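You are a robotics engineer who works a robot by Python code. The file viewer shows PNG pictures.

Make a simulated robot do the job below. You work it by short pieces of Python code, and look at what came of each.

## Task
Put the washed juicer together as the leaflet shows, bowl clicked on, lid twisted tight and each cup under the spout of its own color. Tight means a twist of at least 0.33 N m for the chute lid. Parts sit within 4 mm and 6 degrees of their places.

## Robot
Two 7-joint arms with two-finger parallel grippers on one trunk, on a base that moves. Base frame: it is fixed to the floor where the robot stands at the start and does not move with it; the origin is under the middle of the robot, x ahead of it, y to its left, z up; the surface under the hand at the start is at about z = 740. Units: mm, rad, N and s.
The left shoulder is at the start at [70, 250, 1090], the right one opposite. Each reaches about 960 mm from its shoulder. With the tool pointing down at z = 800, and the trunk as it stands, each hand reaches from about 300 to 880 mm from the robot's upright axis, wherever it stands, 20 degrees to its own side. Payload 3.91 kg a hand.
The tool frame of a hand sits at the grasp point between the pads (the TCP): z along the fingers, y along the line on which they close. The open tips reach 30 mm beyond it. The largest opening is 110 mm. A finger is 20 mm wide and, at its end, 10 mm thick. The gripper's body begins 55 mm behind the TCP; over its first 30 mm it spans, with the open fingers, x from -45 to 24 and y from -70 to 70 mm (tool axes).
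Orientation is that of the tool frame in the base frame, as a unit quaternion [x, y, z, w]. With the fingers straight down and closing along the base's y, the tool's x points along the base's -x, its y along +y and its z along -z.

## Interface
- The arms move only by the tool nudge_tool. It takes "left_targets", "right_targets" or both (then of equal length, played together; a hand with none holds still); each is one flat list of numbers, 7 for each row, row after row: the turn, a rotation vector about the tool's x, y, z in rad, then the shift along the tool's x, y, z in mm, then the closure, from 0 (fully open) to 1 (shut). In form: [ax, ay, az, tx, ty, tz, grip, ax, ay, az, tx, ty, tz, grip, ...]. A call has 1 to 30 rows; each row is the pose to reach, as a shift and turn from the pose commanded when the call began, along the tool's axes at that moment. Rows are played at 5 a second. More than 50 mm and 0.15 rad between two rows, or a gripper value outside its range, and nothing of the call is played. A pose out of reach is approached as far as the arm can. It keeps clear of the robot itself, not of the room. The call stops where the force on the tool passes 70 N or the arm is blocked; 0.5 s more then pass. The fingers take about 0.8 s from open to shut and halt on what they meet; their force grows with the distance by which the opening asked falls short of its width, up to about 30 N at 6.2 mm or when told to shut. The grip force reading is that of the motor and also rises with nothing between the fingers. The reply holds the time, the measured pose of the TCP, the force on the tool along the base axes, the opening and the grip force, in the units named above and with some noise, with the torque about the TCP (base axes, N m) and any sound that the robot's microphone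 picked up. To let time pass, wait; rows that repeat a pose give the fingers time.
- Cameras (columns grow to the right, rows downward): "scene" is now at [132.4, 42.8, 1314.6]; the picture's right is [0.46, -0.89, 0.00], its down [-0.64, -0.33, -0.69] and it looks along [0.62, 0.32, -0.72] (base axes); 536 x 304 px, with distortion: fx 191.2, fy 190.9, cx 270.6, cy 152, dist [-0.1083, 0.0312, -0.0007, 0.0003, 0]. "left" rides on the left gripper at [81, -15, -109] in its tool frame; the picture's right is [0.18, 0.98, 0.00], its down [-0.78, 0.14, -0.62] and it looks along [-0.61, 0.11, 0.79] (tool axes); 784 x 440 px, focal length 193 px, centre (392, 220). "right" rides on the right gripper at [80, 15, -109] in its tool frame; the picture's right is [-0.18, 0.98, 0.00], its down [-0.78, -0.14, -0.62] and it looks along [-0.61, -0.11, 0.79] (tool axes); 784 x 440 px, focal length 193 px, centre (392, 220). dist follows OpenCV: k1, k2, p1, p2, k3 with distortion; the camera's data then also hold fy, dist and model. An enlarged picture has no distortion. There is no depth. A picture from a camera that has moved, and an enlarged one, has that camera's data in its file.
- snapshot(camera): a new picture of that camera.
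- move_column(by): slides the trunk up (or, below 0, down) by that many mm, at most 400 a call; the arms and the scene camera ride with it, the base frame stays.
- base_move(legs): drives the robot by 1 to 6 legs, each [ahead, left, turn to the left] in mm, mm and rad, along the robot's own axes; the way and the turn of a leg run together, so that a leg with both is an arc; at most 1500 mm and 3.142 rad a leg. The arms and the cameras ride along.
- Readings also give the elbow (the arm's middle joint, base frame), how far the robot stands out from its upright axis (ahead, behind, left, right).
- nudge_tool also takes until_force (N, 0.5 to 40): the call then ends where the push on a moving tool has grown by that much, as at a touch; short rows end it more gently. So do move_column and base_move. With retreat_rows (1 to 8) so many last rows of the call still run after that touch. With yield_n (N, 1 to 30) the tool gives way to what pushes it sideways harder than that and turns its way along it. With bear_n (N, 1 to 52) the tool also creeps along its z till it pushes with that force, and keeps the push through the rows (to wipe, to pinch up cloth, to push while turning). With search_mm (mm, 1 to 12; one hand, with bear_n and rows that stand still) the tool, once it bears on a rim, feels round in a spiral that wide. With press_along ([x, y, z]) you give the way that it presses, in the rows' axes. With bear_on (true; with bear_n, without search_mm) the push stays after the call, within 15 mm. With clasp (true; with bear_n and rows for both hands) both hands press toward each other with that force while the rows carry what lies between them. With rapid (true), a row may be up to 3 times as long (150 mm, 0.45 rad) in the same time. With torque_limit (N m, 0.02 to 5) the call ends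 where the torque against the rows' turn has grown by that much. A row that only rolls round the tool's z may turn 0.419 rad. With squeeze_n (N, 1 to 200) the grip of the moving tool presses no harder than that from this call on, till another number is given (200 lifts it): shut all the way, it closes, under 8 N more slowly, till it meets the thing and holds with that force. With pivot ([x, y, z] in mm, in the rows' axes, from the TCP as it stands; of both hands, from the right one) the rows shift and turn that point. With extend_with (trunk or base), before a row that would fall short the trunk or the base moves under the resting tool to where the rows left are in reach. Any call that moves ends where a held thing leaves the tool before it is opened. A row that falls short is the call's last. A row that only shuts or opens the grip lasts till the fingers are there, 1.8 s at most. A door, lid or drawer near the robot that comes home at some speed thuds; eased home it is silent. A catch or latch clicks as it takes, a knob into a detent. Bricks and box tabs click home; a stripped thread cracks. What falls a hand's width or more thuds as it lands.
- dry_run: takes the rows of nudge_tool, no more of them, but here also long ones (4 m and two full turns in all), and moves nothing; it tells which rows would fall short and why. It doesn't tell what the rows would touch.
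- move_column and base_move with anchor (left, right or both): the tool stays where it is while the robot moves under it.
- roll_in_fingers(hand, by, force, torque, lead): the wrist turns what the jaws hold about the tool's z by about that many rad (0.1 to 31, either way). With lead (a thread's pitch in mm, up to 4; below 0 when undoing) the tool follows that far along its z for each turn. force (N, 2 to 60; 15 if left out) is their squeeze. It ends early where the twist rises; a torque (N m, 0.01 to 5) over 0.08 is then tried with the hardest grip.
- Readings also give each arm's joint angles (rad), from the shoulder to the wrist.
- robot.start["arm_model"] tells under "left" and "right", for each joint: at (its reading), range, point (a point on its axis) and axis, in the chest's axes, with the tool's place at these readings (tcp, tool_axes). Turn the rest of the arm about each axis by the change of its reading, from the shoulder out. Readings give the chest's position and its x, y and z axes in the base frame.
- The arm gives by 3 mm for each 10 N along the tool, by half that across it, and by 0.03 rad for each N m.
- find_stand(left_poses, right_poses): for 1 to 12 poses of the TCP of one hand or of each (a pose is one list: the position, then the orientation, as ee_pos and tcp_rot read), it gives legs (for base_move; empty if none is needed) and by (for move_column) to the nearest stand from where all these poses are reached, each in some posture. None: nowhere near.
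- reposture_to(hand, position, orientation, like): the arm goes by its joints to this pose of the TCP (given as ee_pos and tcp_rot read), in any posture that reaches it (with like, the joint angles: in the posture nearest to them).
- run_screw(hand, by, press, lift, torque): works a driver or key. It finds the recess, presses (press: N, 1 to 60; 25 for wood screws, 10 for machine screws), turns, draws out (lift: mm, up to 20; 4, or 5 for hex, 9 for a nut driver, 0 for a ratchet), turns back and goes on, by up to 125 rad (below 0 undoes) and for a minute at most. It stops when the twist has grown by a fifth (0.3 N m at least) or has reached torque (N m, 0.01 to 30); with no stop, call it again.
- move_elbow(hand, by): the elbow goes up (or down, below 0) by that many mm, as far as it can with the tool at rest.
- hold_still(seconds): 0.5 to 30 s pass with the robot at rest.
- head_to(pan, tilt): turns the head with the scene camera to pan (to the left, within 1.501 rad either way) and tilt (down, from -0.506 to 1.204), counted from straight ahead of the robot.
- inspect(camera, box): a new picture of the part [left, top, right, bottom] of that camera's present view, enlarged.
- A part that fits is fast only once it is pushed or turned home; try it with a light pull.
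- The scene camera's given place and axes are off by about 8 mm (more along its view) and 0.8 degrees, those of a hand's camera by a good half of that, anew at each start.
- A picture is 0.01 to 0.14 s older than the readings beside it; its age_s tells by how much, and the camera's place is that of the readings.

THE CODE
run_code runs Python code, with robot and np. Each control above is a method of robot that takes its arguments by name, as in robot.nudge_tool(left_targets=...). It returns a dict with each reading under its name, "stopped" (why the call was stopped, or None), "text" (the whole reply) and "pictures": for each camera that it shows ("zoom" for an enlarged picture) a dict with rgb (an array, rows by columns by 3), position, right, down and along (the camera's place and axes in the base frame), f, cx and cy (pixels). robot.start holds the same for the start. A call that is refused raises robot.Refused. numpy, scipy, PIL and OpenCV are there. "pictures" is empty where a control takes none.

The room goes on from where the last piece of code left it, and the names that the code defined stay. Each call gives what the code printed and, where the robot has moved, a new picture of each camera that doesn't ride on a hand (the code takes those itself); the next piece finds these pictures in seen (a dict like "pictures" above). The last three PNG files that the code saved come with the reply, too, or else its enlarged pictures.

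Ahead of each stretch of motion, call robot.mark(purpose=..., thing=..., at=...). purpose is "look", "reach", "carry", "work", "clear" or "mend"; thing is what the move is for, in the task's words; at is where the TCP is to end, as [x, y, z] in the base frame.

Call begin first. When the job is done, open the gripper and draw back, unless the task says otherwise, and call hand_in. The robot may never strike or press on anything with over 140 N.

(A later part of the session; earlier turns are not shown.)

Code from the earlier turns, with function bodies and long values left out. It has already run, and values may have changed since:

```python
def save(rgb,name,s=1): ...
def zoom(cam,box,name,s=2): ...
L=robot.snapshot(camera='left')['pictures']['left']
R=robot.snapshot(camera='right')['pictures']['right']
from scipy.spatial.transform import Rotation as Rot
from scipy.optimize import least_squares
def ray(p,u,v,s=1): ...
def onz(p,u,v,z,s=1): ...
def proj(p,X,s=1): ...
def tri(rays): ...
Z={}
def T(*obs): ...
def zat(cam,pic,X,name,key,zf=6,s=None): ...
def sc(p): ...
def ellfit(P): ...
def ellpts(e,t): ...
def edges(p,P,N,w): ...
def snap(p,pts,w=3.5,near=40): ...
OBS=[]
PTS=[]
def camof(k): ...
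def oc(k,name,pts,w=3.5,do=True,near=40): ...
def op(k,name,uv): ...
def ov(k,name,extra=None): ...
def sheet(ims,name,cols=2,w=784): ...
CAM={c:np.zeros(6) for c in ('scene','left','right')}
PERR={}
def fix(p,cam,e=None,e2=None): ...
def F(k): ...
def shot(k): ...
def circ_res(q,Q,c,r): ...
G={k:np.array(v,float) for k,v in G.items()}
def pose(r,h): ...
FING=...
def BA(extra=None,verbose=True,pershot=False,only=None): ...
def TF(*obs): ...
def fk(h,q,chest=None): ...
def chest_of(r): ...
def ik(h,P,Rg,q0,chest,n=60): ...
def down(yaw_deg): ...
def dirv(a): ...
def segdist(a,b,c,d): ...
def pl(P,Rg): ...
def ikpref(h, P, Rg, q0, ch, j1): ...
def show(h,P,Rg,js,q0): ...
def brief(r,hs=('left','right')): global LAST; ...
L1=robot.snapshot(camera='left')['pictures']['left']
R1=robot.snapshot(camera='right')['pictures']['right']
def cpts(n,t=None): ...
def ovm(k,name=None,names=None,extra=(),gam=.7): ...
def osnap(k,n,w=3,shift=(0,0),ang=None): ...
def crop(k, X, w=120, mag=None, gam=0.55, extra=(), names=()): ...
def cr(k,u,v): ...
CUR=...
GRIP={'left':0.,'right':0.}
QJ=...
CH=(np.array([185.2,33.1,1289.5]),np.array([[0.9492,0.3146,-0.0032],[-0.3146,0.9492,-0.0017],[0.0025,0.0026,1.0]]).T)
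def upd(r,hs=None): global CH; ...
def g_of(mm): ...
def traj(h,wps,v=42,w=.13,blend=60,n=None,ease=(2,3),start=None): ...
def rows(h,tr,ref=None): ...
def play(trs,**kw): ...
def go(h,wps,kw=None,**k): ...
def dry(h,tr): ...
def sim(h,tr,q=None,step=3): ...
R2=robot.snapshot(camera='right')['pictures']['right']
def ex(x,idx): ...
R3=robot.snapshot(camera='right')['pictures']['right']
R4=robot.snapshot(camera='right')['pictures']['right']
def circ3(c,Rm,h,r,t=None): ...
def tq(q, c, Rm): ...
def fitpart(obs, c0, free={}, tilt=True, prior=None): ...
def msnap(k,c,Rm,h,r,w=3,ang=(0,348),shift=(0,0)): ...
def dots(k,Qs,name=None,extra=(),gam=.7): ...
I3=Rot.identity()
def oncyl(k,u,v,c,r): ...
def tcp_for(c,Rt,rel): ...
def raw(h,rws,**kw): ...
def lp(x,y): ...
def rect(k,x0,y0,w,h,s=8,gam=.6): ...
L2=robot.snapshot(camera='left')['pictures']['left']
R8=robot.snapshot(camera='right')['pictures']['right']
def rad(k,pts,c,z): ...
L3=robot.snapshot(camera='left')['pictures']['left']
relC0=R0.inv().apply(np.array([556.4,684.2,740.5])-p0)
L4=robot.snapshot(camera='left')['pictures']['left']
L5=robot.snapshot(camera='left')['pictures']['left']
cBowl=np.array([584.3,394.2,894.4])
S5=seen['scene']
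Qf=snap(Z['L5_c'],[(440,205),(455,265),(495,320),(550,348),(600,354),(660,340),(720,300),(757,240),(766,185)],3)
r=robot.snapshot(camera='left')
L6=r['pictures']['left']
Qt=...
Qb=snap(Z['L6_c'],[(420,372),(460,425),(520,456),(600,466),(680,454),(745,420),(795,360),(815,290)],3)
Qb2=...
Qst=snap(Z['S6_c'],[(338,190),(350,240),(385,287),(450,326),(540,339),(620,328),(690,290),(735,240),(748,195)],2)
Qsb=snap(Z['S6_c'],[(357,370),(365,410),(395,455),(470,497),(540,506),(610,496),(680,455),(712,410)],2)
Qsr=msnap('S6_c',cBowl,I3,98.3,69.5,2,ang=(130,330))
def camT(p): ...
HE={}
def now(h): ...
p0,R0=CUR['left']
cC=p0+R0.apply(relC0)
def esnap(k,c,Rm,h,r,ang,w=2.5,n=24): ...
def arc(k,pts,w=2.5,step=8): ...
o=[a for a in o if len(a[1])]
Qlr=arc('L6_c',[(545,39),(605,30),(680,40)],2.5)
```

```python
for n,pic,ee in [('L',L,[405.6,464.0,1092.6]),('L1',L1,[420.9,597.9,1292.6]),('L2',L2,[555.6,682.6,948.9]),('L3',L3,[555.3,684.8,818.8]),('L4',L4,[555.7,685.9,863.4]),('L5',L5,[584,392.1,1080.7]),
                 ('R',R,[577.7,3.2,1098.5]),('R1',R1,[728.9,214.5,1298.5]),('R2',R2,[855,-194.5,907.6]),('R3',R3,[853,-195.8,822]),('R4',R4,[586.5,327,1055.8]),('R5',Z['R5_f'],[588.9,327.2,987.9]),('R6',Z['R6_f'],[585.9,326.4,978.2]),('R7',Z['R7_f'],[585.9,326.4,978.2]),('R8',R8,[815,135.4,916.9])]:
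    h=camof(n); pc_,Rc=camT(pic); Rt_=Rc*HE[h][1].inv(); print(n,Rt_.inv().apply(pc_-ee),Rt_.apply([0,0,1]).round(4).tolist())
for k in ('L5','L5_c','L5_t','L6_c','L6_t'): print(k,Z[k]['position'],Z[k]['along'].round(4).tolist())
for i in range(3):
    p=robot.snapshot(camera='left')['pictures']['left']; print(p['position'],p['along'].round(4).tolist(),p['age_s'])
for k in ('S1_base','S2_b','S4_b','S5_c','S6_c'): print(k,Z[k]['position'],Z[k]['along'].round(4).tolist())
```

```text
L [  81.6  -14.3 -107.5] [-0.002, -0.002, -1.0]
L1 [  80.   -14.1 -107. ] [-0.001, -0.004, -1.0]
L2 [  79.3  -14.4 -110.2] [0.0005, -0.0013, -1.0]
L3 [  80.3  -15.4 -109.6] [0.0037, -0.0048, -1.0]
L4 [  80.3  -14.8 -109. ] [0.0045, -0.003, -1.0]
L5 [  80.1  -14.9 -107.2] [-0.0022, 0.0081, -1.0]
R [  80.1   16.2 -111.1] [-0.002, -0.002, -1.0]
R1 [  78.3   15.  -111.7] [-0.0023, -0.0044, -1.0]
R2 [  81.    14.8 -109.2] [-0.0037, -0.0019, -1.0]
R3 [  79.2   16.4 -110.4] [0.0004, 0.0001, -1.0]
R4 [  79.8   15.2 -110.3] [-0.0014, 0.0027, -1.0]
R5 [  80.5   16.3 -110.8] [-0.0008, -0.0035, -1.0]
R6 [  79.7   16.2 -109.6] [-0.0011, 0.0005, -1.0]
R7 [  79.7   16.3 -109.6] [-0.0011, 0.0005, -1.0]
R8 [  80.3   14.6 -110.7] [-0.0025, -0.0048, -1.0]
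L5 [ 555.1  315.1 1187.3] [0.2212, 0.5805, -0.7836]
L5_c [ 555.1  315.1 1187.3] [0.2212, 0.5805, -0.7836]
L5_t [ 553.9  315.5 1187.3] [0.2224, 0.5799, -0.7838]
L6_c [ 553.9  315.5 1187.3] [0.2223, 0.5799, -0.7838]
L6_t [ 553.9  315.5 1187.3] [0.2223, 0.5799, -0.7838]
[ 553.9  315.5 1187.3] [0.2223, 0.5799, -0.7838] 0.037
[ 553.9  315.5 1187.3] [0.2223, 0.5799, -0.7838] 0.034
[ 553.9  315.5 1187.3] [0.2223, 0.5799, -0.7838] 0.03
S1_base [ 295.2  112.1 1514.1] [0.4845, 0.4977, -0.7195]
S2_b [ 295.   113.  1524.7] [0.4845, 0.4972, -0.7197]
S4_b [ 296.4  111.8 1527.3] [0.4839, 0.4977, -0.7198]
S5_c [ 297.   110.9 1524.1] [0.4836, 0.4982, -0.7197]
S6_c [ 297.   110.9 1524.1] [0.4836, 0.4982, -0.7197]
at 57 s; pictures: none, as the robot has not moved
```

```python
def shift(h,d,rot=(0,0,0),about=None,fr=(1,),g=None,**kw):
    # move by d (base axes) and turn by rot (base axes) about a point, relative to the commanded pose
    P0,R0=CUR[h]; about=P0 if about is None else np.array(about); tr=[]
    for s in fr:
        Q=Rot.from_rotvec(np.array(rot,float)*s); tr.append((about+Q.apply(P0-about)+np.array(d,float)*s,Q*R0,GRIP[h] if g is None else g))
    return play({h:tr},**kw)
r=shift('left',[1.6,3.2,-6],(-0.004,0,0),cC,fr=(.5,.9,1))
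L7=now('left'); zat('left',L7,[584,394,1010],None,'L7_c',2.6); zat('scene',S5,[584,394,1000],None,'S7_c',6)
dots('L7_c',[],'a.png');dots('S7_c',[],'b.png')
```

```text
left p [ 585.9  393.8 1075.3] yaw 58.3 z [-0.0, 0.009, -1.0] F [0.7, 0.4, -0.3] T [0.0, -0.01, -0.01] gap 90.6 0.0 
    q [1.29, 0.88, -1.32, 2.08, 1.42, -1.69, 1.86] elbow [322.9, 654.6, 1228.1]
stopped None t 59.7 chest [188.0, 31.6, 1299.5] {"left joints allow a turn about the tool's z of": [4.712, -1.047]}
now left [ 587.4  395.3 1075.1] yaw 58.4 [-0.001, 0.008, -1.0]
at 60 s; pictures: scene, a.png, b.png
```

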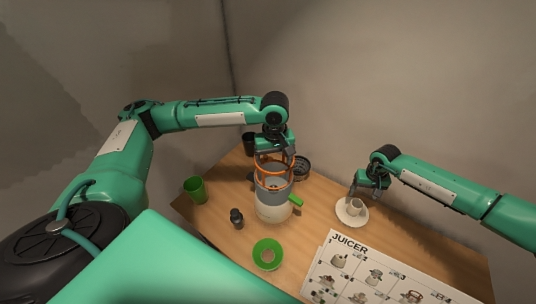

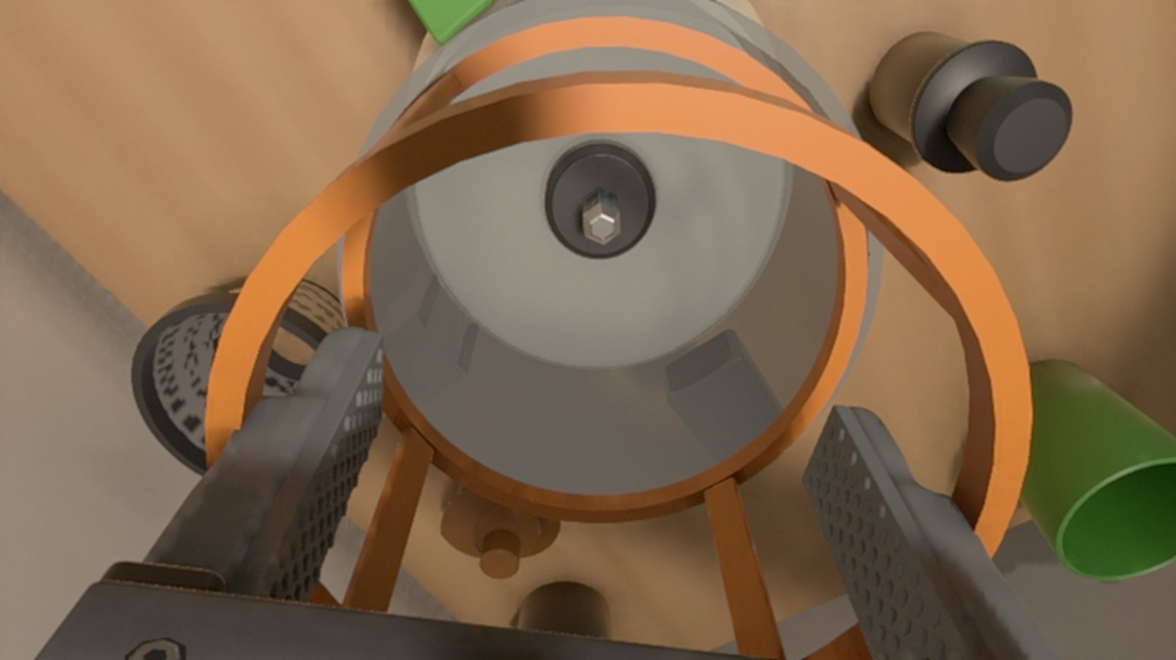

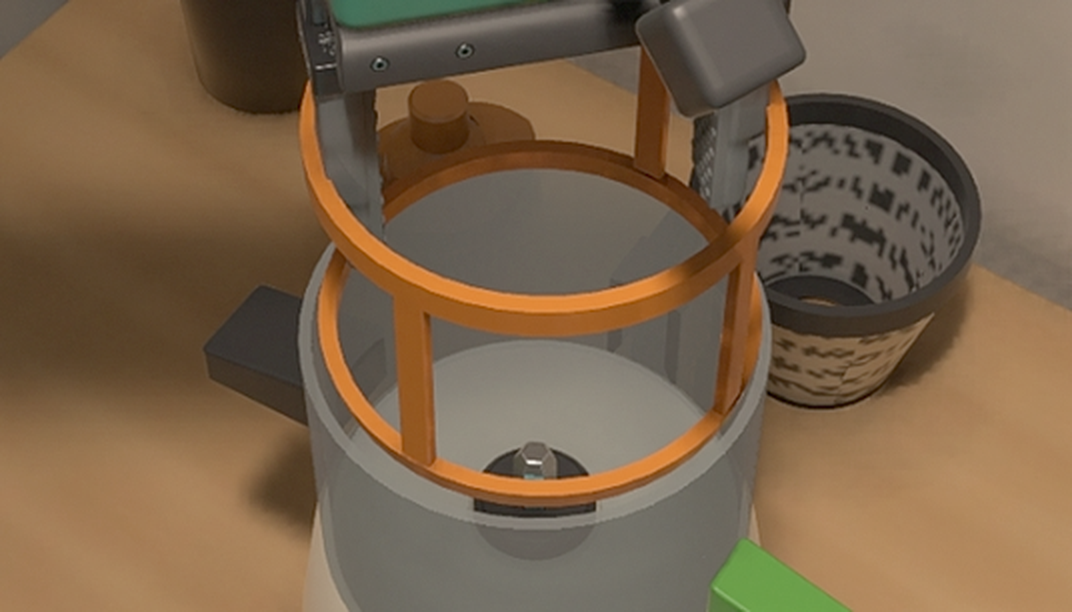

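```python
P0,R0=CUR['left']; g=GRIP['left']
tr=[(P0+[-1.2,0.2,-1],R0,g)]+[(P0+[-1.2,0.2,-z],R0,g) for z in (4,8,15,30,45,60,75,85,92,97,100,103)]
r=play({'left':tr},until_force=4)
print('cage bottom',CUR['left'][0]+CUR['left'][1].apply(relC0))
L8=robot.snapshot(camera='left')['pictures']['left']; Z['L8']=L8; dots('L8',[],'a.png')
zat('scene',S5,[584,394,960],None,'S8_c',5);dots('S8_c',[],'b.png')
```

```text
left p [586.3 394.5 978.5] yaw 58.2 z [0.001, 0.003, -1.0] F [0.9, 0.1, -0.1] T [-0.01, -0.07, 0.0] gap 90.6 0.1 
    q [1.14, 0.88, -1.41, 2.02, 1.24, -1.53, 1.83] elbow [311.6, 645.7, 1191.5]
stopped stopped in row 13 (left hand): the force on the tool changed by as much as was asked; the commanded pose now lies on the row's line, as far along as the tool got t 66.7 chest [185.8, 32.4, 1301.7] {"left joints allow a turn about the tool's z of": [4.887, -1.222], 'stopped in row 13 (left hand)': "the force on the tool changed by as much as was asked; the commanded pose now lies on the row's line, as far along as the tool got"}
cage bottom [587.3 394.3 900.2]
at 67 s; pictures: scene, a.png, b.png
```

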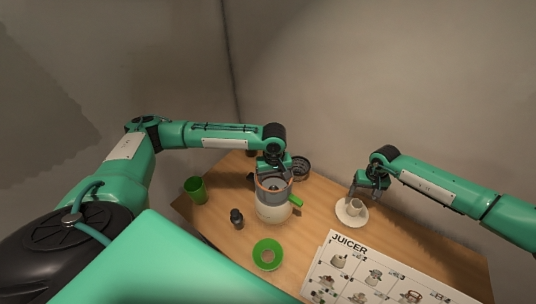

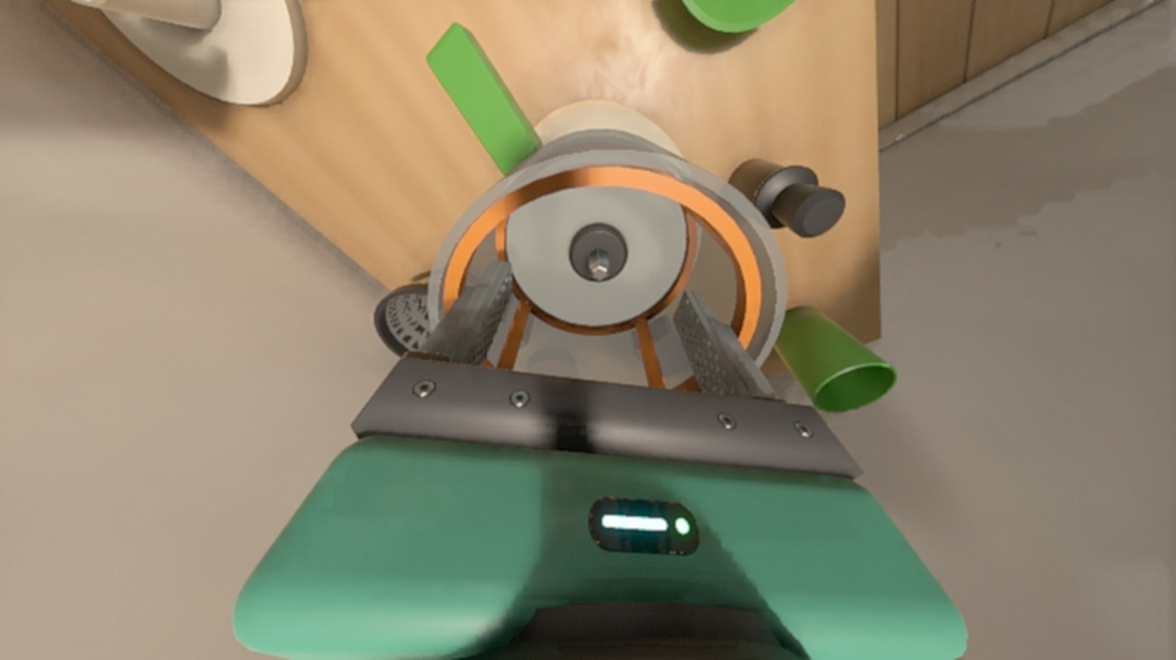

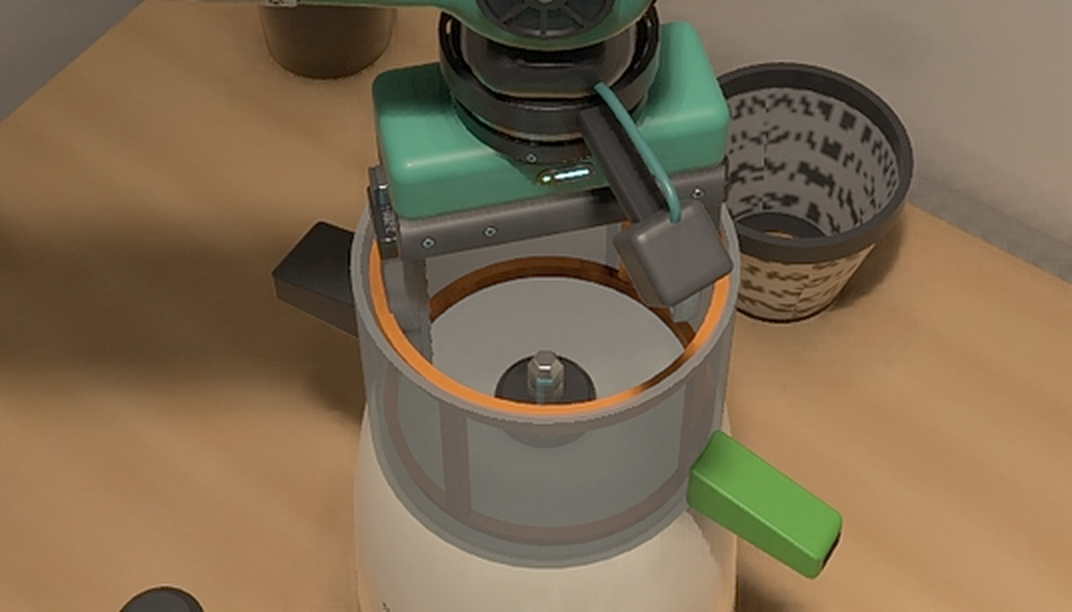

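```python
sv=np.r_[G['sieve'],0]; YS=50
robot.mark(purpose='clear',thing='wiper cage',at=[586,394,1050])
P0,R0=CUR['left']
tr=[(P0,R0,g_of(68))]; GRIP['left']=g_of(68)
tr+=traj('left',[(P0+[0,0,85],None),(sv+[0,0,1055],down(YS)),(sv+[0,0,900],down(YS))],v=34,blend=[35,70])
dry('left',tr); q=sim('left',tr)
def clr(h,q=None):
    pts=fk(h,QJ[h] if q is None else q,CH)[2]; t=np.linspace(0,1,50)[:,None]; X=pts[3]+(pts[5]-pts[3])*t
    d=np.maximum(np.linalg.norm(X[:,:2]-G['base'],axis=1)-72,0); return round(float(np.min(np.hypot(d,np.maximum(X[:,2]-TOP,0)))))
TOP=993; print(clr('left',q))
robot.mark(purpose='reach',thing='sieve',at=[799.4,440.9,850])
r=play({'left':tr}); print(clr('left'))
L9=now('left'); Z['L9']=L9; ovm('L9','a.png',['sieve.top','aug.top','lid.disc'])
zat('left',L9,[799,441,815],None,'L9_s',2.4); ovm('L9_s','b.png',['sieve.top'])
```

```text
16 rows; every row is in reach
0 [586.3 394.5 978.5] 0.0 [1.14, 0.87, -1.41, 2.0, 1.24, -1.53, 1.81] [ 314.9  645.4 1190.4] v 579 leaf 305
3 [ 589.   395.1 1045.3] 0.0 [1.23, 0.88, -1.35, 2.04, 1.36, -1.63, 1.83] [ 321.2  650.1 1217. ] v 582 leaf 346
6 [ 680.5  415.  1059.7] 0.0 [1.3, 0.73, -1.34, 1.74, 1.38, -1.65, 1.61] [ 375.7  623.9 1224.2] v 547 leaf 389
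9 [ 776.   435.8 1043.8] 0.0 [1.33, 0.55, -1.36, 1.35, 1.36, -1.61, 1.32] [ 434.8  579.7 1224.3] v 493 leaf 424
12 [799.4 440.9 950.3] 0.0 [1.24, 0.47, -1.4, 1.16, 1.29, -1.46, 1.23] [ 448.9  552.2 1185.4] v 463 leaf 391
15 [799.4 440.9 900. ] 0.0 [1.18, 0.43, -1.42, 1.08, 1.27, -1.39, 1.2] [ 450.   540.  1163.4] v 451 leaf 374
133
left p [797.3 441.3 898.8] yaw 50.4 z [-0.004, 0.005, -1.0] F [0.0, -0.3, 0.4] T [-0.02, 0.0, -0.04] gap 68.1 0.0 
    q [1.18, 0.45, -1.41, 1.12, 1.25, -1.4, 1.23] elbow [443.4, 543.4, 1162.5]
stopped None t 71.9 chest [188.3, 31.7, 1300.4] {"left joints allow a turn about the tool's z of": [4.189, -1.745]}
133
now left [798.9 442.4 899.9] yaw 50.4 [-0.004, 0.001, -1.0]
at 72 s; pictures: scene, a.png, b.png
```

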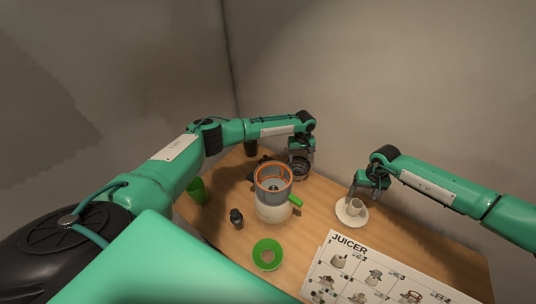

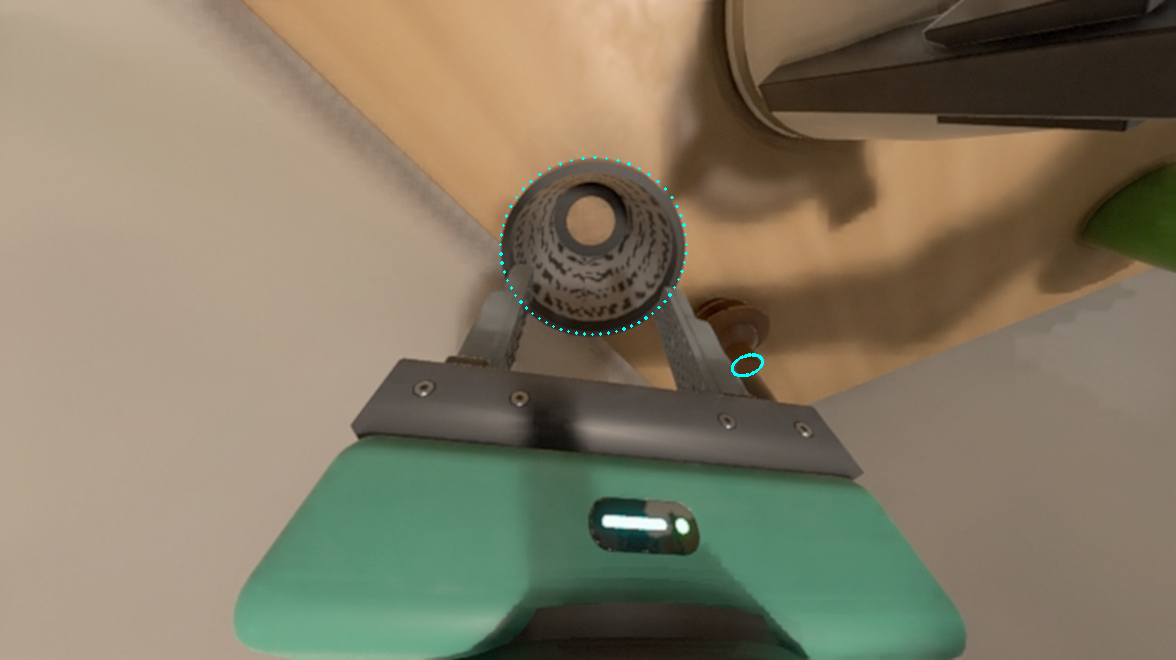

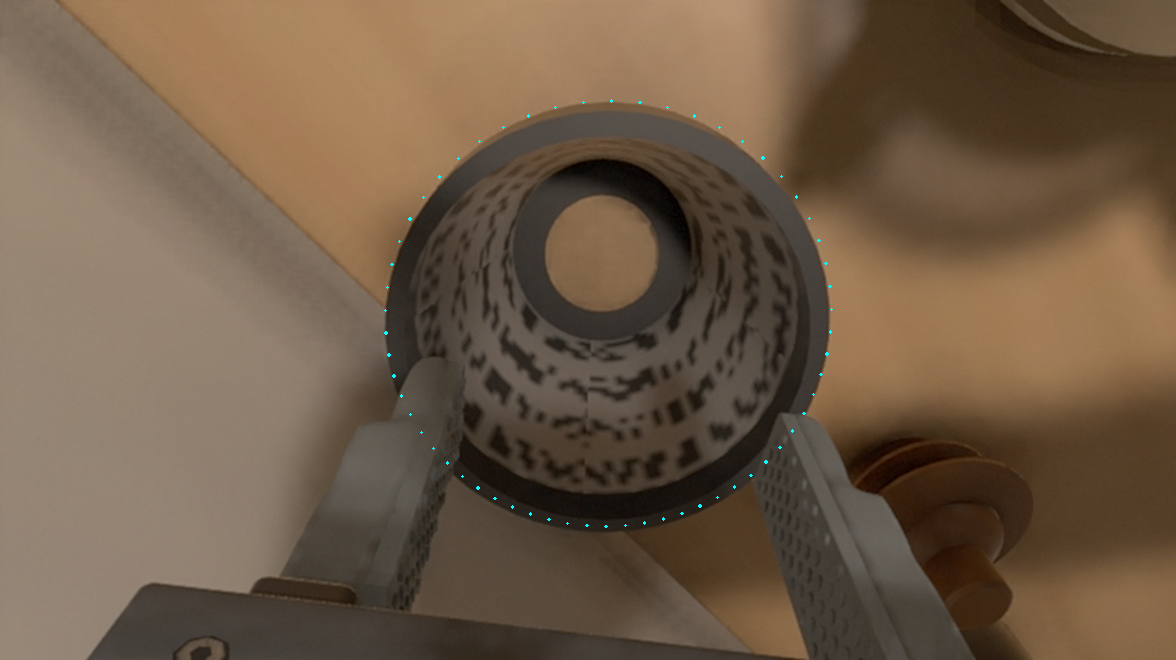

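```python
HE['left']=(np.array([80.6,-14.7,-108.6]),HE['left'][1]); HE['right']=(np.array([80.0,15.3,-109.4]),HE['right'][1])
def toolof(pic,h):
    pc_,Rc=camT(pic); Rt_=Rc*HE[h][1].inv(); return pc_-Rt_.apply(HE[h][0]),Rt_
oc('L9_s','sieve.top',[(387,325),(400,250),(440,185),(520,128),(610,111),(700,128),(775,185),(815,250),(829,325),(812,405),(740,490),(680,521),(610,532),(540,522),(480,495)],3,near=30)
op('L6_t','tip',(622,351)); op('R5_f','tip',(590,213)); op('R4_f','tip',(499,103))
def BA(extra=None,verbose=True):
    names=sorted({n for _,n,_ in OBS}|{n.split('.')[0] for _,n,_ in OBS}|{n for _,n,_ in PTS}|{'abc'})
    sh={k:shot(k) for k in [o[0] for o in OBS+PTS+FING]}; shots=sorted(set(sh.values()))
    idx={};x0=[]
    for n in names: idx[n]=slice(len(x0),len(x0)+len(G[n])); x0+=list(G[n])
    for c in CAM: idx[c]=slice(len(x0),len(x0)+6); x0+=list(CAM[c])
    for s_ in shots: idx[s_]=slice(len(x0),len(x0)+6); x0+=list(PERR.get(s_,np.zeros(6)))
    HP={h:pose(robot.start,h) for h in ('left','right')}; HC={'left':toolof(L,'left'),'right':toolof(R,'right')}
    def res(x,det=False):
        out=[];D=[]; qs={k:fix(Z[k],camof(k),x[idx[camof(k)]],x[idx[sh[k]]]) for k in sh}
        for k,n,Q in OBS:
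            z,r=x[idx[n]]; e=circ_res(qs[k],Q,np.r_[x[idx[n.split('.')[0]]],z],r)
            out.append(e/0.5*np.sqrt(min(1,10/len(e)))); D.append((k,n,round(float(np.sqrt(np.mean(e**2))),2)))
        for k,n,uv in PTS:
            e=proj(qs[k],x[idx[n]])[0]-uv; out.append(e/1.0); D.append((k,n,e))
        abc=x[idx['abc']]
        for k,h,a,b,uv in FING:
            q,H_=(qs[k],HP[h]) if k[0]=='S' else (fix(Z[k],h,x[idx[h]]),HC[h])
            e=proj(q,H_[0]+H_[1].apply(abc*[a,b,1]))[0]-np.array(uv)/sc(Z[k]); out.append(e/(3 if k[0]=='S' else 2)); D.append((k,e))
        out.append((abc-[10,55.5,30])/[.7,1,.7])
        for c in CAM: out.append(x[idx[c]]/((1 if c=='scene' else .55)*np.array([6,6,8,10,10,10])))
        for s_ in shots: out.append(x[idx[s_]]/np.array([.6,.6,.6,1.4,1.4,1.4]))
        out.append((x[idx['tip']][:2]-x[idx['base']])/0.2)
        if extra: out.append(extra(x,idx))
        return D if det else np.concatenate(out)
    so=least_squares(res,np.array(x0),loss='soft_l1',f_scale=2,max_nfev=15)
    sd=np.sqrt(np.diag(np.linalg.pinv(so.jac.T@so.jac)))
    for n in names: G[n]=so.x[idx[n]]
    for c in CAM: CAM[c]=so.x[idx[c]]
    for s_ in shots: PERR[s_]=so.x[idx[s_]]
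    for n in names+list(CAM): print(n,so.x[idx[n]],'+-',sd[idx[n]])
    print([d for d in res(so.x,True) if np.max(np.abs(d[-1]))>.5])
    for k,v in PERR.items(): print(k[0],np.array(k[1:4]),v)
BA(ex)
pT,RT=toolof(Z['L9_s'],'left'); q=fix(Z['L9_s'],'left'); Qs=[o[2] for o in OBS if o[0]=='L9_s'][0]
s=least_squares(lambda x:circ_res(q,Qs,x,58.5),[799,441,833]); print('sieve rel to TCP',s.x-pT)
```

```text
abc [ 9.6 55.7 30.1] +- [0.1 0.3 0.7]
aug [730.1 601. ] +- [0.5 0.5]
aug.top [821.7  13. ] +- [1.1 0.1]
base [584.1 394.7] +- [0.4 0.3]
base.top [894.4  69.1] +- [1.  0.1]
bowl [ 846.1 -125.7] +- [0.7 0.5]
bowl.hole [741.8  20.2] +- [1.2 0.1]
bowl.in [839.1  66. ] +- [1.1 0.1]
bowl.top [839.1  69.6] +- [1.1 0.1]
cage [555.7 683.4] +- [0.5 0.5]
cage.top [829.6  64.7] +- [1.1 0.1]
fun [425.1 264.2] +- [0.5 0.4]
fun.hole [759.8  23.4] +- [1.1 0.1]
fun.top [784.8  58. ] +- [1.1 0.1]
gcup [373.6 672. ] +- [0.4 0.5]
gcup.top [864.5  42.9] +- [1.1 0.1]
kcup [740.3 733.2] +- [0.5 0.6]
kcup.top [864.5  42.9] +- [1.1 0.1]
lid [816.3 134.2] +- [0.6 0.4]
lid.disc [755.4  74.1] +- [1.1 0.1]
lid.in [824.6  23.4] +- [1.1 0.1]
lid.top [824.5  26. ] +- [1.1 0.1]
ptop [424.7 442.7 864.1] +- [0.6 0.4 1.4]
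sieve [799.1 441.6] +- [0.5 0.4]
sieve.top [833.2  58.4] +- [1.  0.1]
tip [584.  394.7 928.1] +- [0.4 0.3 1. ]
scene [ 4.4 -3.8 -9.  -1.2 -8.6  5.2] +- [0.9 0.9 1.  1.3 1.4 1.3]
left [-4.7  0.7  2.9  9.1 -3.5  7.4] +- [0.3 0.5 0.9 1.3 1.2 1.1]
right [-3.7  0.9 -4.8 -6.8  0.5 -8.1] +- [0.2 0.5 1.  1.1 1.  1. ]
[('R2_bowl', 'bowl.hole', 0.56), ('S_top', 'tip', array([0.2, 0.6])), ('L_top', 'tip', array([0.2, 0.8])), ('S_push', 'ptop', array([-0.8,  0.7])), ('L_fm', array([1.9, 1.6])), ('L_fm', array([ 0.9, -0.6])), ('L_fp', array([-1.7, -2.1])), ('L_fp', array([-0.9,  0.4])), ('R_fm', array([-1.9,  1.8])), ('R_fm', array([-1.9,  0.6])), ('R_fp', array([ 1. , -1.1])), ('R_fp', array([1.2, 0.8])), ('S_fleft', array([1. , 1.1])), ('S_fleft', array([1.2, 0.4])), ('S_fright', array([1.1, 1.6])), ('S_fright', array([0.4, 0.8]))]
L [ 324.  450. 1200.] [ 0.7  0.2  0.6  0.7 -0.9  1.5]
L [ 350.  560. 1400.] [ 0.2  0.   0.7  0.4 -0.4 -1.1]
R [ 498.   20. 1210.] [-0.4 -0.  -0.  -1.1 -0.6  0.4]
R [ 650.  204. 1410.] [-0.2  0.3 -0.5 -0.2  0.4 -1. ]
S [ 132.   43. 1315.] [-0.2 -0.2  0.2  0.2  0.3 -0. ]
S [ 295.  112. 1514.] [ 0.2  0.2 -0.1 -0.  -0.2  0.1]
R [ 773. -188. 1017.] [ 0.9 -0.7 -0.1  1.   0.8  0.3]
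L [ 534.  605. 1059.] [ 0.  -0.6 -0.2 -1.1  0.1 -1.1]
R [ 741.  102. 1028.] [-0.2  0.9 -0.9  0.9 -0.5  0.3]
L [ 554.  316. 1187.] [ 0.3 -0.5 -0.1 -0.7 -0.4 -0.2]
L [ 758.  370. 1008.] [-0.4 -0.3  0.4 -0.1  0.4  0.1]
R [ 506.  338. 1166.] [-0.3  0.3 -0.   0.4  0.4  0.2]
R [ 508.  341. 1099.] [-0.4 -0.1 -0.2 -0.1  0.4  0.1]
sieve rel to TCP [  1.7   0.1 -66.2]
at 72 s; pictures: none, as the robot has not moved
```

```python
P0,R0=CUR['left']; g=GRIP['left']
Qr=Rot.from_rotvec([-0.002,-0.003,0]); d=np.array([1.7,0.1,-49.4])
tr=[(P0+d*s,Qr*R0,g) for s in (.2,.55,.85,1)]+[(P0+d,Qr*R0,g_of(95))]
r=play({'left':tr})
L10=now('left'); zat('left',L10,[799,441,815],None,'L10_s',2.0); ovm('L10_s','a.png',['sieve.top'])
```

```text
left p [798.  443.  850.9] yaw 49.8 z [-0.005, -0.004, -1.0] F [-0.7, 0.2, 1.6] T [0.08, 0.13, 0.02] gap 87.8 0.1 
    q [1.12, 0.41, -1.44, 1.01, 1.24, -1.32, 1.17] elbow [448.4, 527.3, 1144.0]
stopped None t 77.8 chest [187.9, 30.6, 1302.5] {"left joints allow a turn about the tool's z of": [4.189, -1.92]}
now left [797.5 442.3 850.3] yaw 50.0 [-0.005, -0.004, -1.0]
at 78 s; pictures: scene, a.png
```

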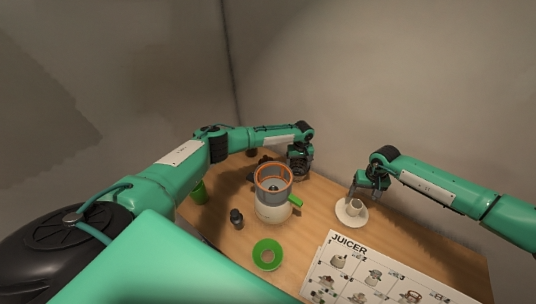

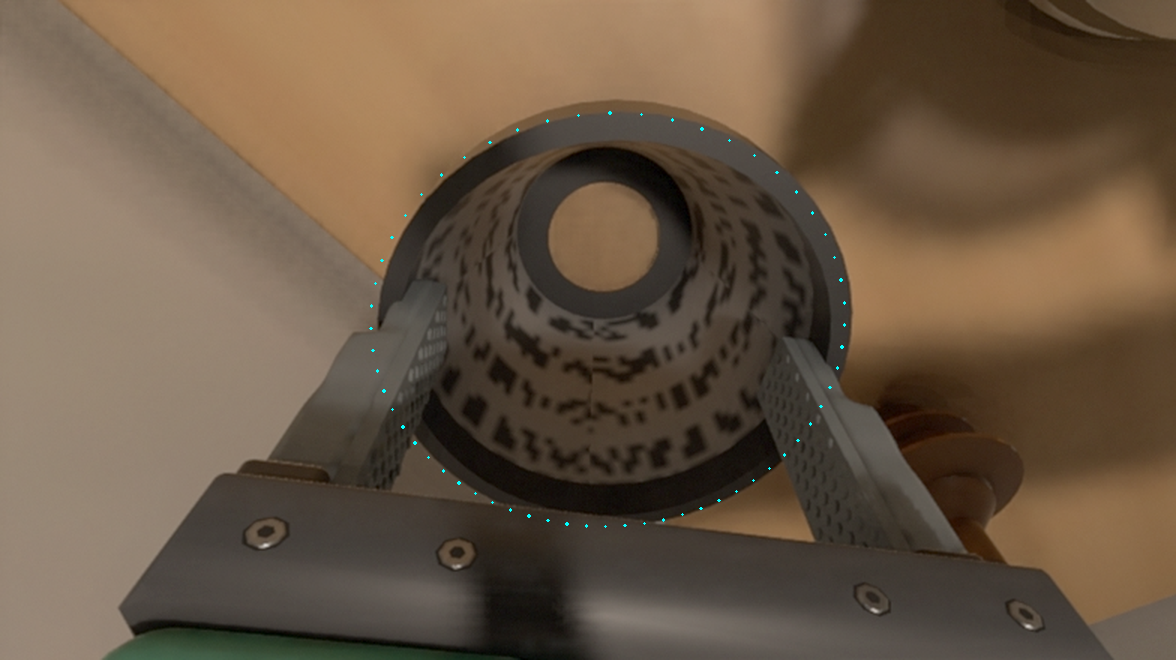

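```python
robot.mark(purpose='carry',thing='sieve',at=[584.1,394.7,1009])
P0,R0=CUR['left']
r=go('left',[(P0+[0,0,45],None)],v=22,ease=(2,1))
L11=now('left'); zat('left',L11,CUR['left'][0]+[1,0,-35],None,'L11_s',2.0); dots('L11_s',[],'a.png')
```

```text
left p [799.3 440.7 894.9] yaw 49.8 z [-0.002, -0.005, -1.0] F [-0.3, 0.0, -0.8] T [0.05, 0.01, 0.0] gap 87.8 0.0 
    q [1.16, 0.44, -1.41, 1.1, 1.25, -1.39, 1.2] elbow [448.8, 540.8, 1161.8]
stopped None t 79.0 chest [188.2, 30.8, 1302.5] {"left joints allow a turn about the tool's z of": [4.189, -1.92]}
now left [799.6 441.8 893.4] yaw 49.9 [-0.0, -0.007, -1.0]
at 79 s; pictures: scene, a.png
```

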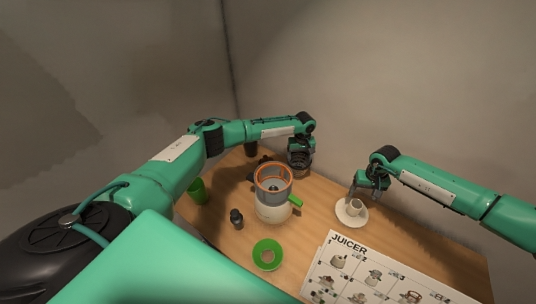

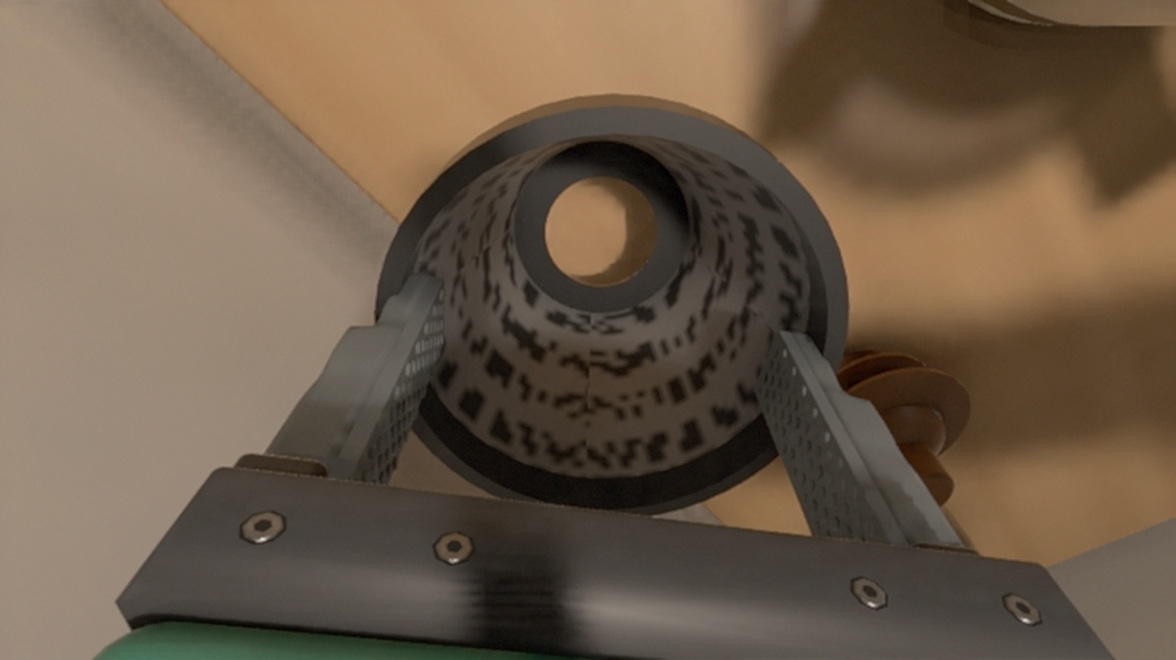

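```python
Qs=snap(Z['L11_s'],[(376,305),(395,230),(445,170),(520,125),(615,107),(710,125),(790,180),(835,250),(847,320),(770,470),(700,503),(500,495),(440,458)],3,near=30)
Qh=snap(Z['L11_s'],[(545,232),(560,195),(600,176),(642,192),(657,232),(640,272),(600,286),(560,270)],2.5)
P0,R0=CUR['left']
cS,RS=fitpart([('L11_s',Qs,92.7,58.4),('L11_s',Qh,1.5,21.1)],P0+[0,0,-109.5])
relS=R0.inv().apply(cS-P0); rotS=R0.inv()*RS; print(relS,'tilt in hand',(RS*down(49.9)*R0.inv()).as_rotvec()*1000)
ba=np.r_[G['base'],0]; Rt=down(YS)
Pt=tcp_for([584.1,394.7,922],Rt,relS); print(Pt)
tr=traj('left',[([795,440,1135],Rt),(Pt*[1,1,0]+[0,0,1135],Rt),(Pt,Rt)],v=30,blend=[90,35],ease=(2,4))
dry('left',tr); print([ (p+Rt.apply(relS)).round(0).tolist() for p,_,_ in tr])
```

```text
c [800.9 441.3 783.6] +- [0.1 0.1 0.2] tilt mrad [ -4.4 -15.4] +- [1.3 1.4] {} [0.22, 0.38]
[ -1.1  -0.8 109.8] tilt in hand [  2.3 -15.7   0.9]
[ 582.8  394.4 1031.8]
21 rows; every row is in reach
[[801.0, 442.0, 793.0], [800.0, 442.0, 812.0], [800.0, 442.0, 841.0], [799.0, 441.0, 870.0], [799.0, 441.0, 898.0], [798.0, 441.0, 927.0], [796.0, 441.0, 955.0], [789.0, 439.0, 983.0], [772.0, 435.0, 1006.0], [748.0, 430.0, 1019.0], [720.0, 424.0, 1025.0], [692.0, 418.0, 1025.0], [664.0, 412.0, 1025.0], [636.0, 406.0, 1025.0], [608.0, 400.0, 1024.0], [587.0, 395.0, 1008.0], [584.0, 395.0, 979.0], [584.0, 395.0, 956.0], [584.0, 395.0, 939.0], [584.0, 395.0, 928.0], [584.0, 395.0, 922.0]]
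at 81 s; pictures: scene
```

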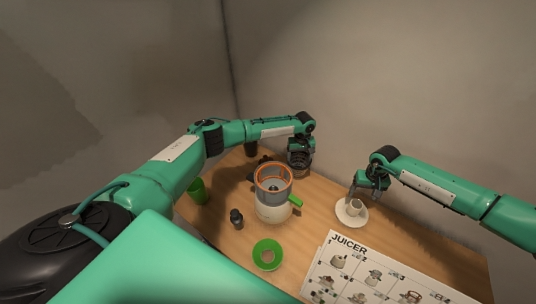

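```python
Rt=RS.inv()*R0; Pt=tcp_for([584.1,394.7,920],Rt,relS); print(Pt,Rt.apply([0,0,1]).round(3).tolist())
tr=traj('left',[([795,440,1135],Rt),(Pt*[1,1,0]+[0,0,1135],Rt),(Pt,Rt)],v=30,blend=[90,35],ease=(2,4))
r=play({'left':tr})
L12=now('left'); P0,R0=CUR['left']; cS=P0+R0.apply(relS); print(cS)
zat('left',L12,P0+[0,0,-40],None,'L12_s',2.0); zat('left',L12,[584,395,915],None,'L12_t',6)
dots('L12_s',[],'a.png',[circ3(cS,R0*rotS,92.7,58.4)]); dots('L12_t',[],'b.png',[G['tip'],circ3(cS,R0*rotS,1.5,21.1)])
zat('scene',S5,[584,394,985],None,'S12_s',6);dots('S12_s',[],'c.png')
```

```text
[ 584.5  394.7 1029.8] [-0.016, -0.002, -1.0]
left p [ 582.4  394.2 1031.2] yaw 50.2 z [-0.019, -0.002, -1.0] F [0.2, -0.3, -0.9] T [-0.01, 0.0, -0.01] gap 87.2 0.1 
    q [1.2, 0.88, -1.35, 2.06, 1.35, -1.63, 1.7] elbow [317.2, 648.2, 1209.2]
stopped None t 88.1 chest [187.2, 31.7, 1301.6] {"left joints allow a turn about the tool's z of": [4.712, -1.222]}
now left [ 581.6  394.  1030.8] yaw 50.3 [-0.017, -0.002, -1.0]
[581.1 394.1 921. ]
at 89 s; pictures: scene, a.png, b.png, c.png
```

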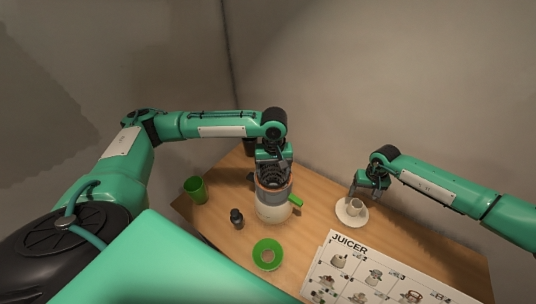

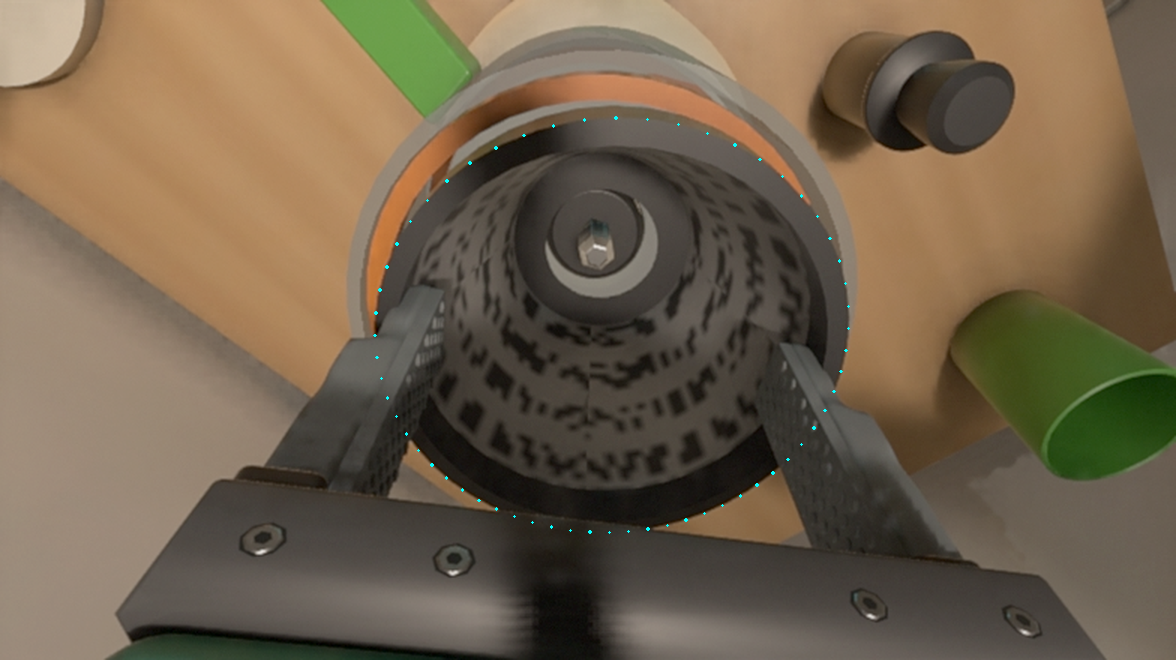

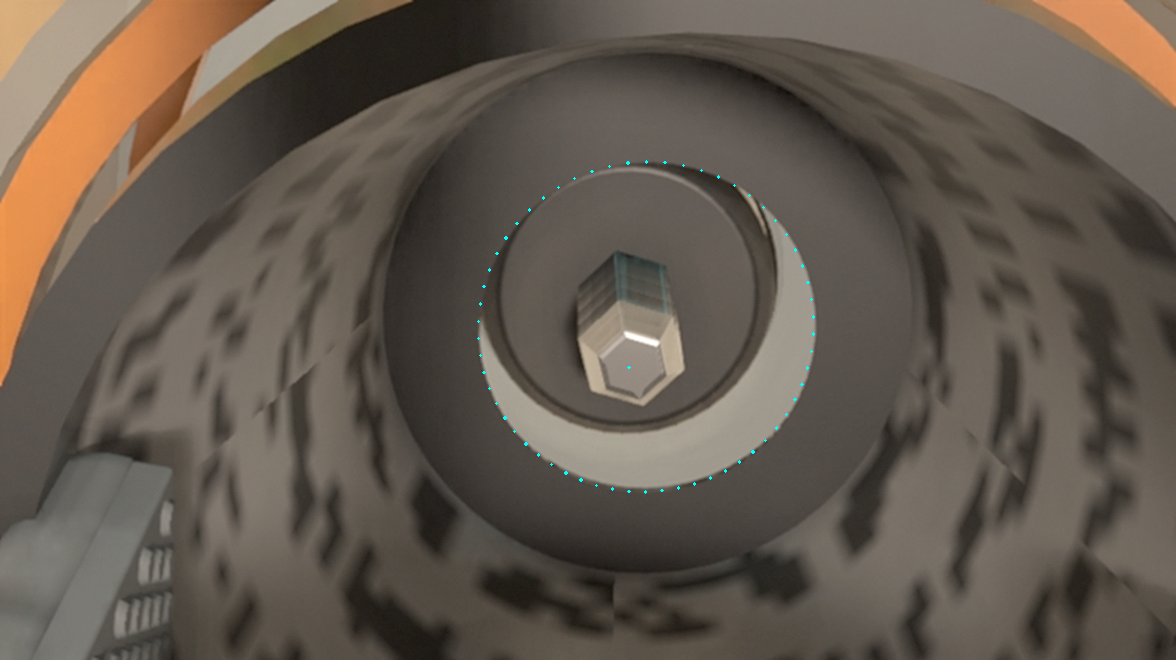

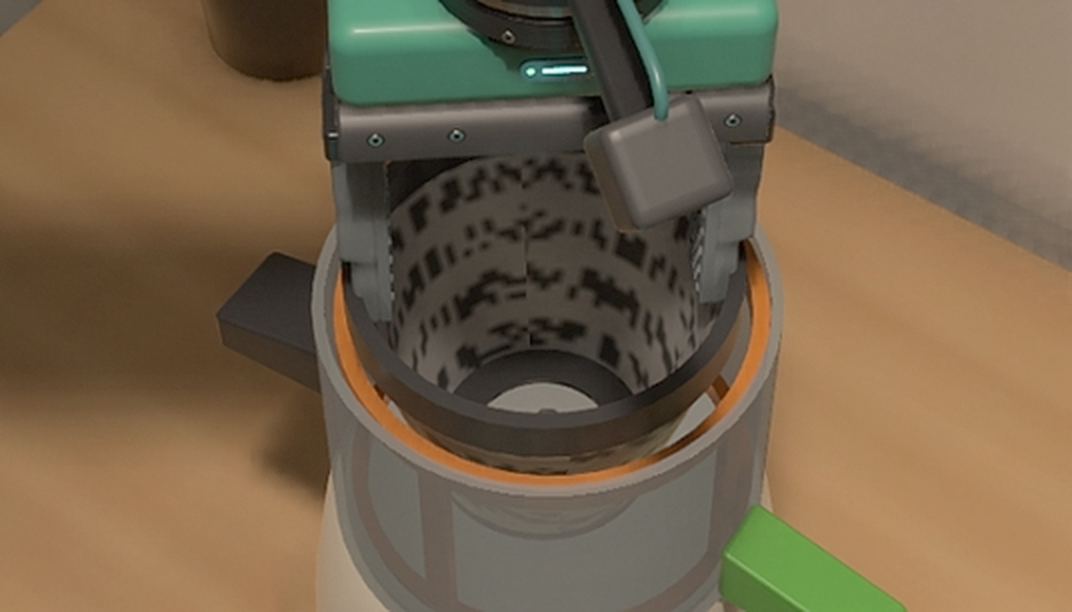

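```python
Qc=arc('L12_s',[(450,153),(520,117),(620,102),(700,113),(760,146)],2.5)
Qc2=arc('L12_s',[(391,240),(405,210),(425,182)],2.5)
Qr_=arc('L12_s',[(349,300),(358,222),(400,140),(480,77),(610,47),(740,79),(820,160),(855,250)],2.5)
Qco=arc('L12_s',[(369,290),(375,230),(410,160),(490,96),(610,73),(720,98),(790,165)],2.5)
dots('L12_s',[Qc,Qc2,Qr_,Qco],'a.png')
fitpart([('L12_s',Qr_,98.3,69.5)],cBowl,tilt=False)
for zc in (988,989.5): 
    fitpart([('L12_s',np.r_[Qc,Qc2],0,59.7)],[584,395,zc],tilt=False,prior=lambda x:np.array([(x[2]-zc)/.1]))
print(onz(F('L12_t'),633,366,928.1,1.5))
```

```text
c [583.3 394.4 896.3] +- [0.1 0.1 0.3] tilt mrad [-0. -0.] +- [0. 0.] {} [0.77]
c [584.7 394.  988. ] +- [0.2 0.  0.1] tilt mrad [0. 0.] +- [0. 0.] {} [0.24]
c [584.4 393.9 989.5] +- [0.2 0.  0.1] tilt mrad [0. 0.] +- [0. 0.] {} [0.28]
[583.5 394.7 928.1]
at 89 s; pictures: a.png
```

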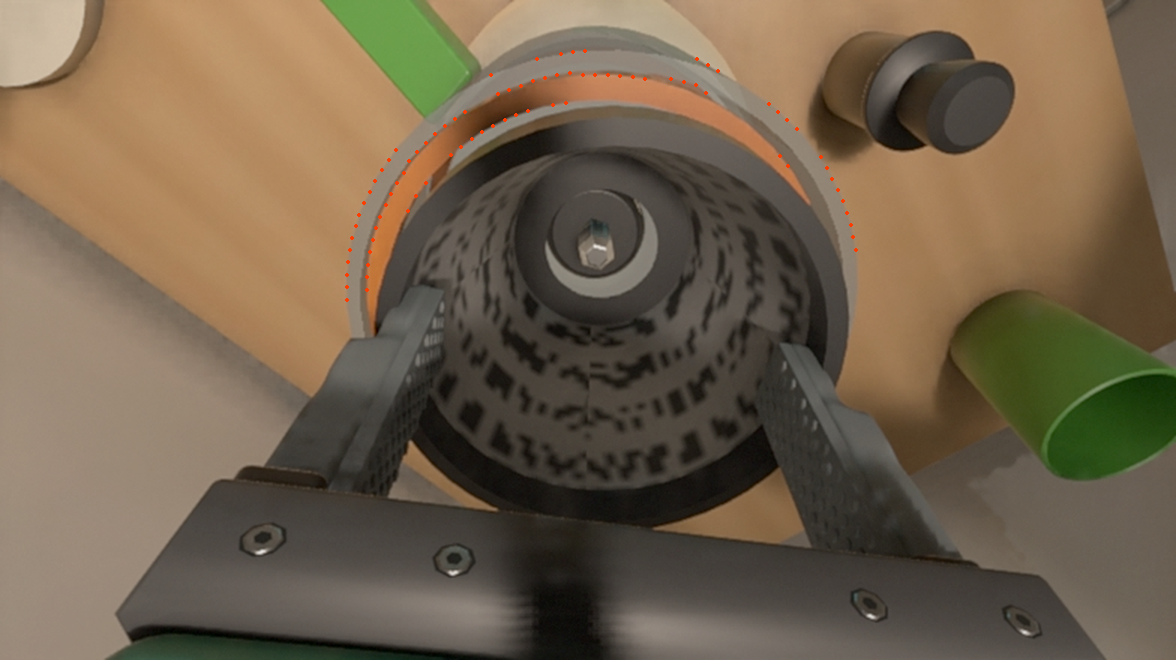

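```python
P0,R0=CUR['left']; g=GRIP['left']
tr=[(P0+[2.8,0.3,-z],R0,g) for z in (2,6,10,13,16,19,22,24.5)]
r=play({'left':tr},until_force=3)
L13=now('left'); P0,R0=CUR['left']; cS=P0+R0.apply(relS); print(cS)
zat('left',L13,P0+[0,0,-40],None,'L13_s',2.0); zat('left',L13,[584,395,915],None,'L13_t',6)
dots('L13_s',[],'a.png',[circ3(cS,R0*rotS,92.7,58.4)]); dots('L13_t',[],'b.png',[G['tip'],circ3(cS,R0*rotS,1.5,21.1)])
zat('scene',S5,[584,394,985],None,'S13_s',6);dots('S13_s',[],'c.png')
```

```text
left p [ 588.1  392.  1019.7] yaw 50.2 z [-0.016, 0.001, -1.0] F [-0.2, -0.9, 0.6] T [0.04, -0.08, -0.01] gap 87.2 0.1 
    q [1.19, 0.87, -1.35, 2.04, 1.32, -1.62, 1.7] elbow [320.3, 650.2, 1203.4]
stopped stopped in row 5 (left hand): the force on the tool changed by as much as was asked; the commanded pose now lies on the row's line, as far along as the tool got t 92.5 chest [187.2, 31.5, 1301.6] {"left joints allow a turn about the tool's z of": [4.712, -1.396], 'stopped in row 5 (left hand)': "the force on the tool changed by as much as was asked; the commanded pose now lies on the row's line, as far along as the tool got"}
now left [ 587.3  392.7 1019.2] yaw 50.2 [-0.016, -0.001, -1.0]
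[586.9 392.9 909.4]
at 94 s; pictures: scene, a.png, b.png, c.png
```

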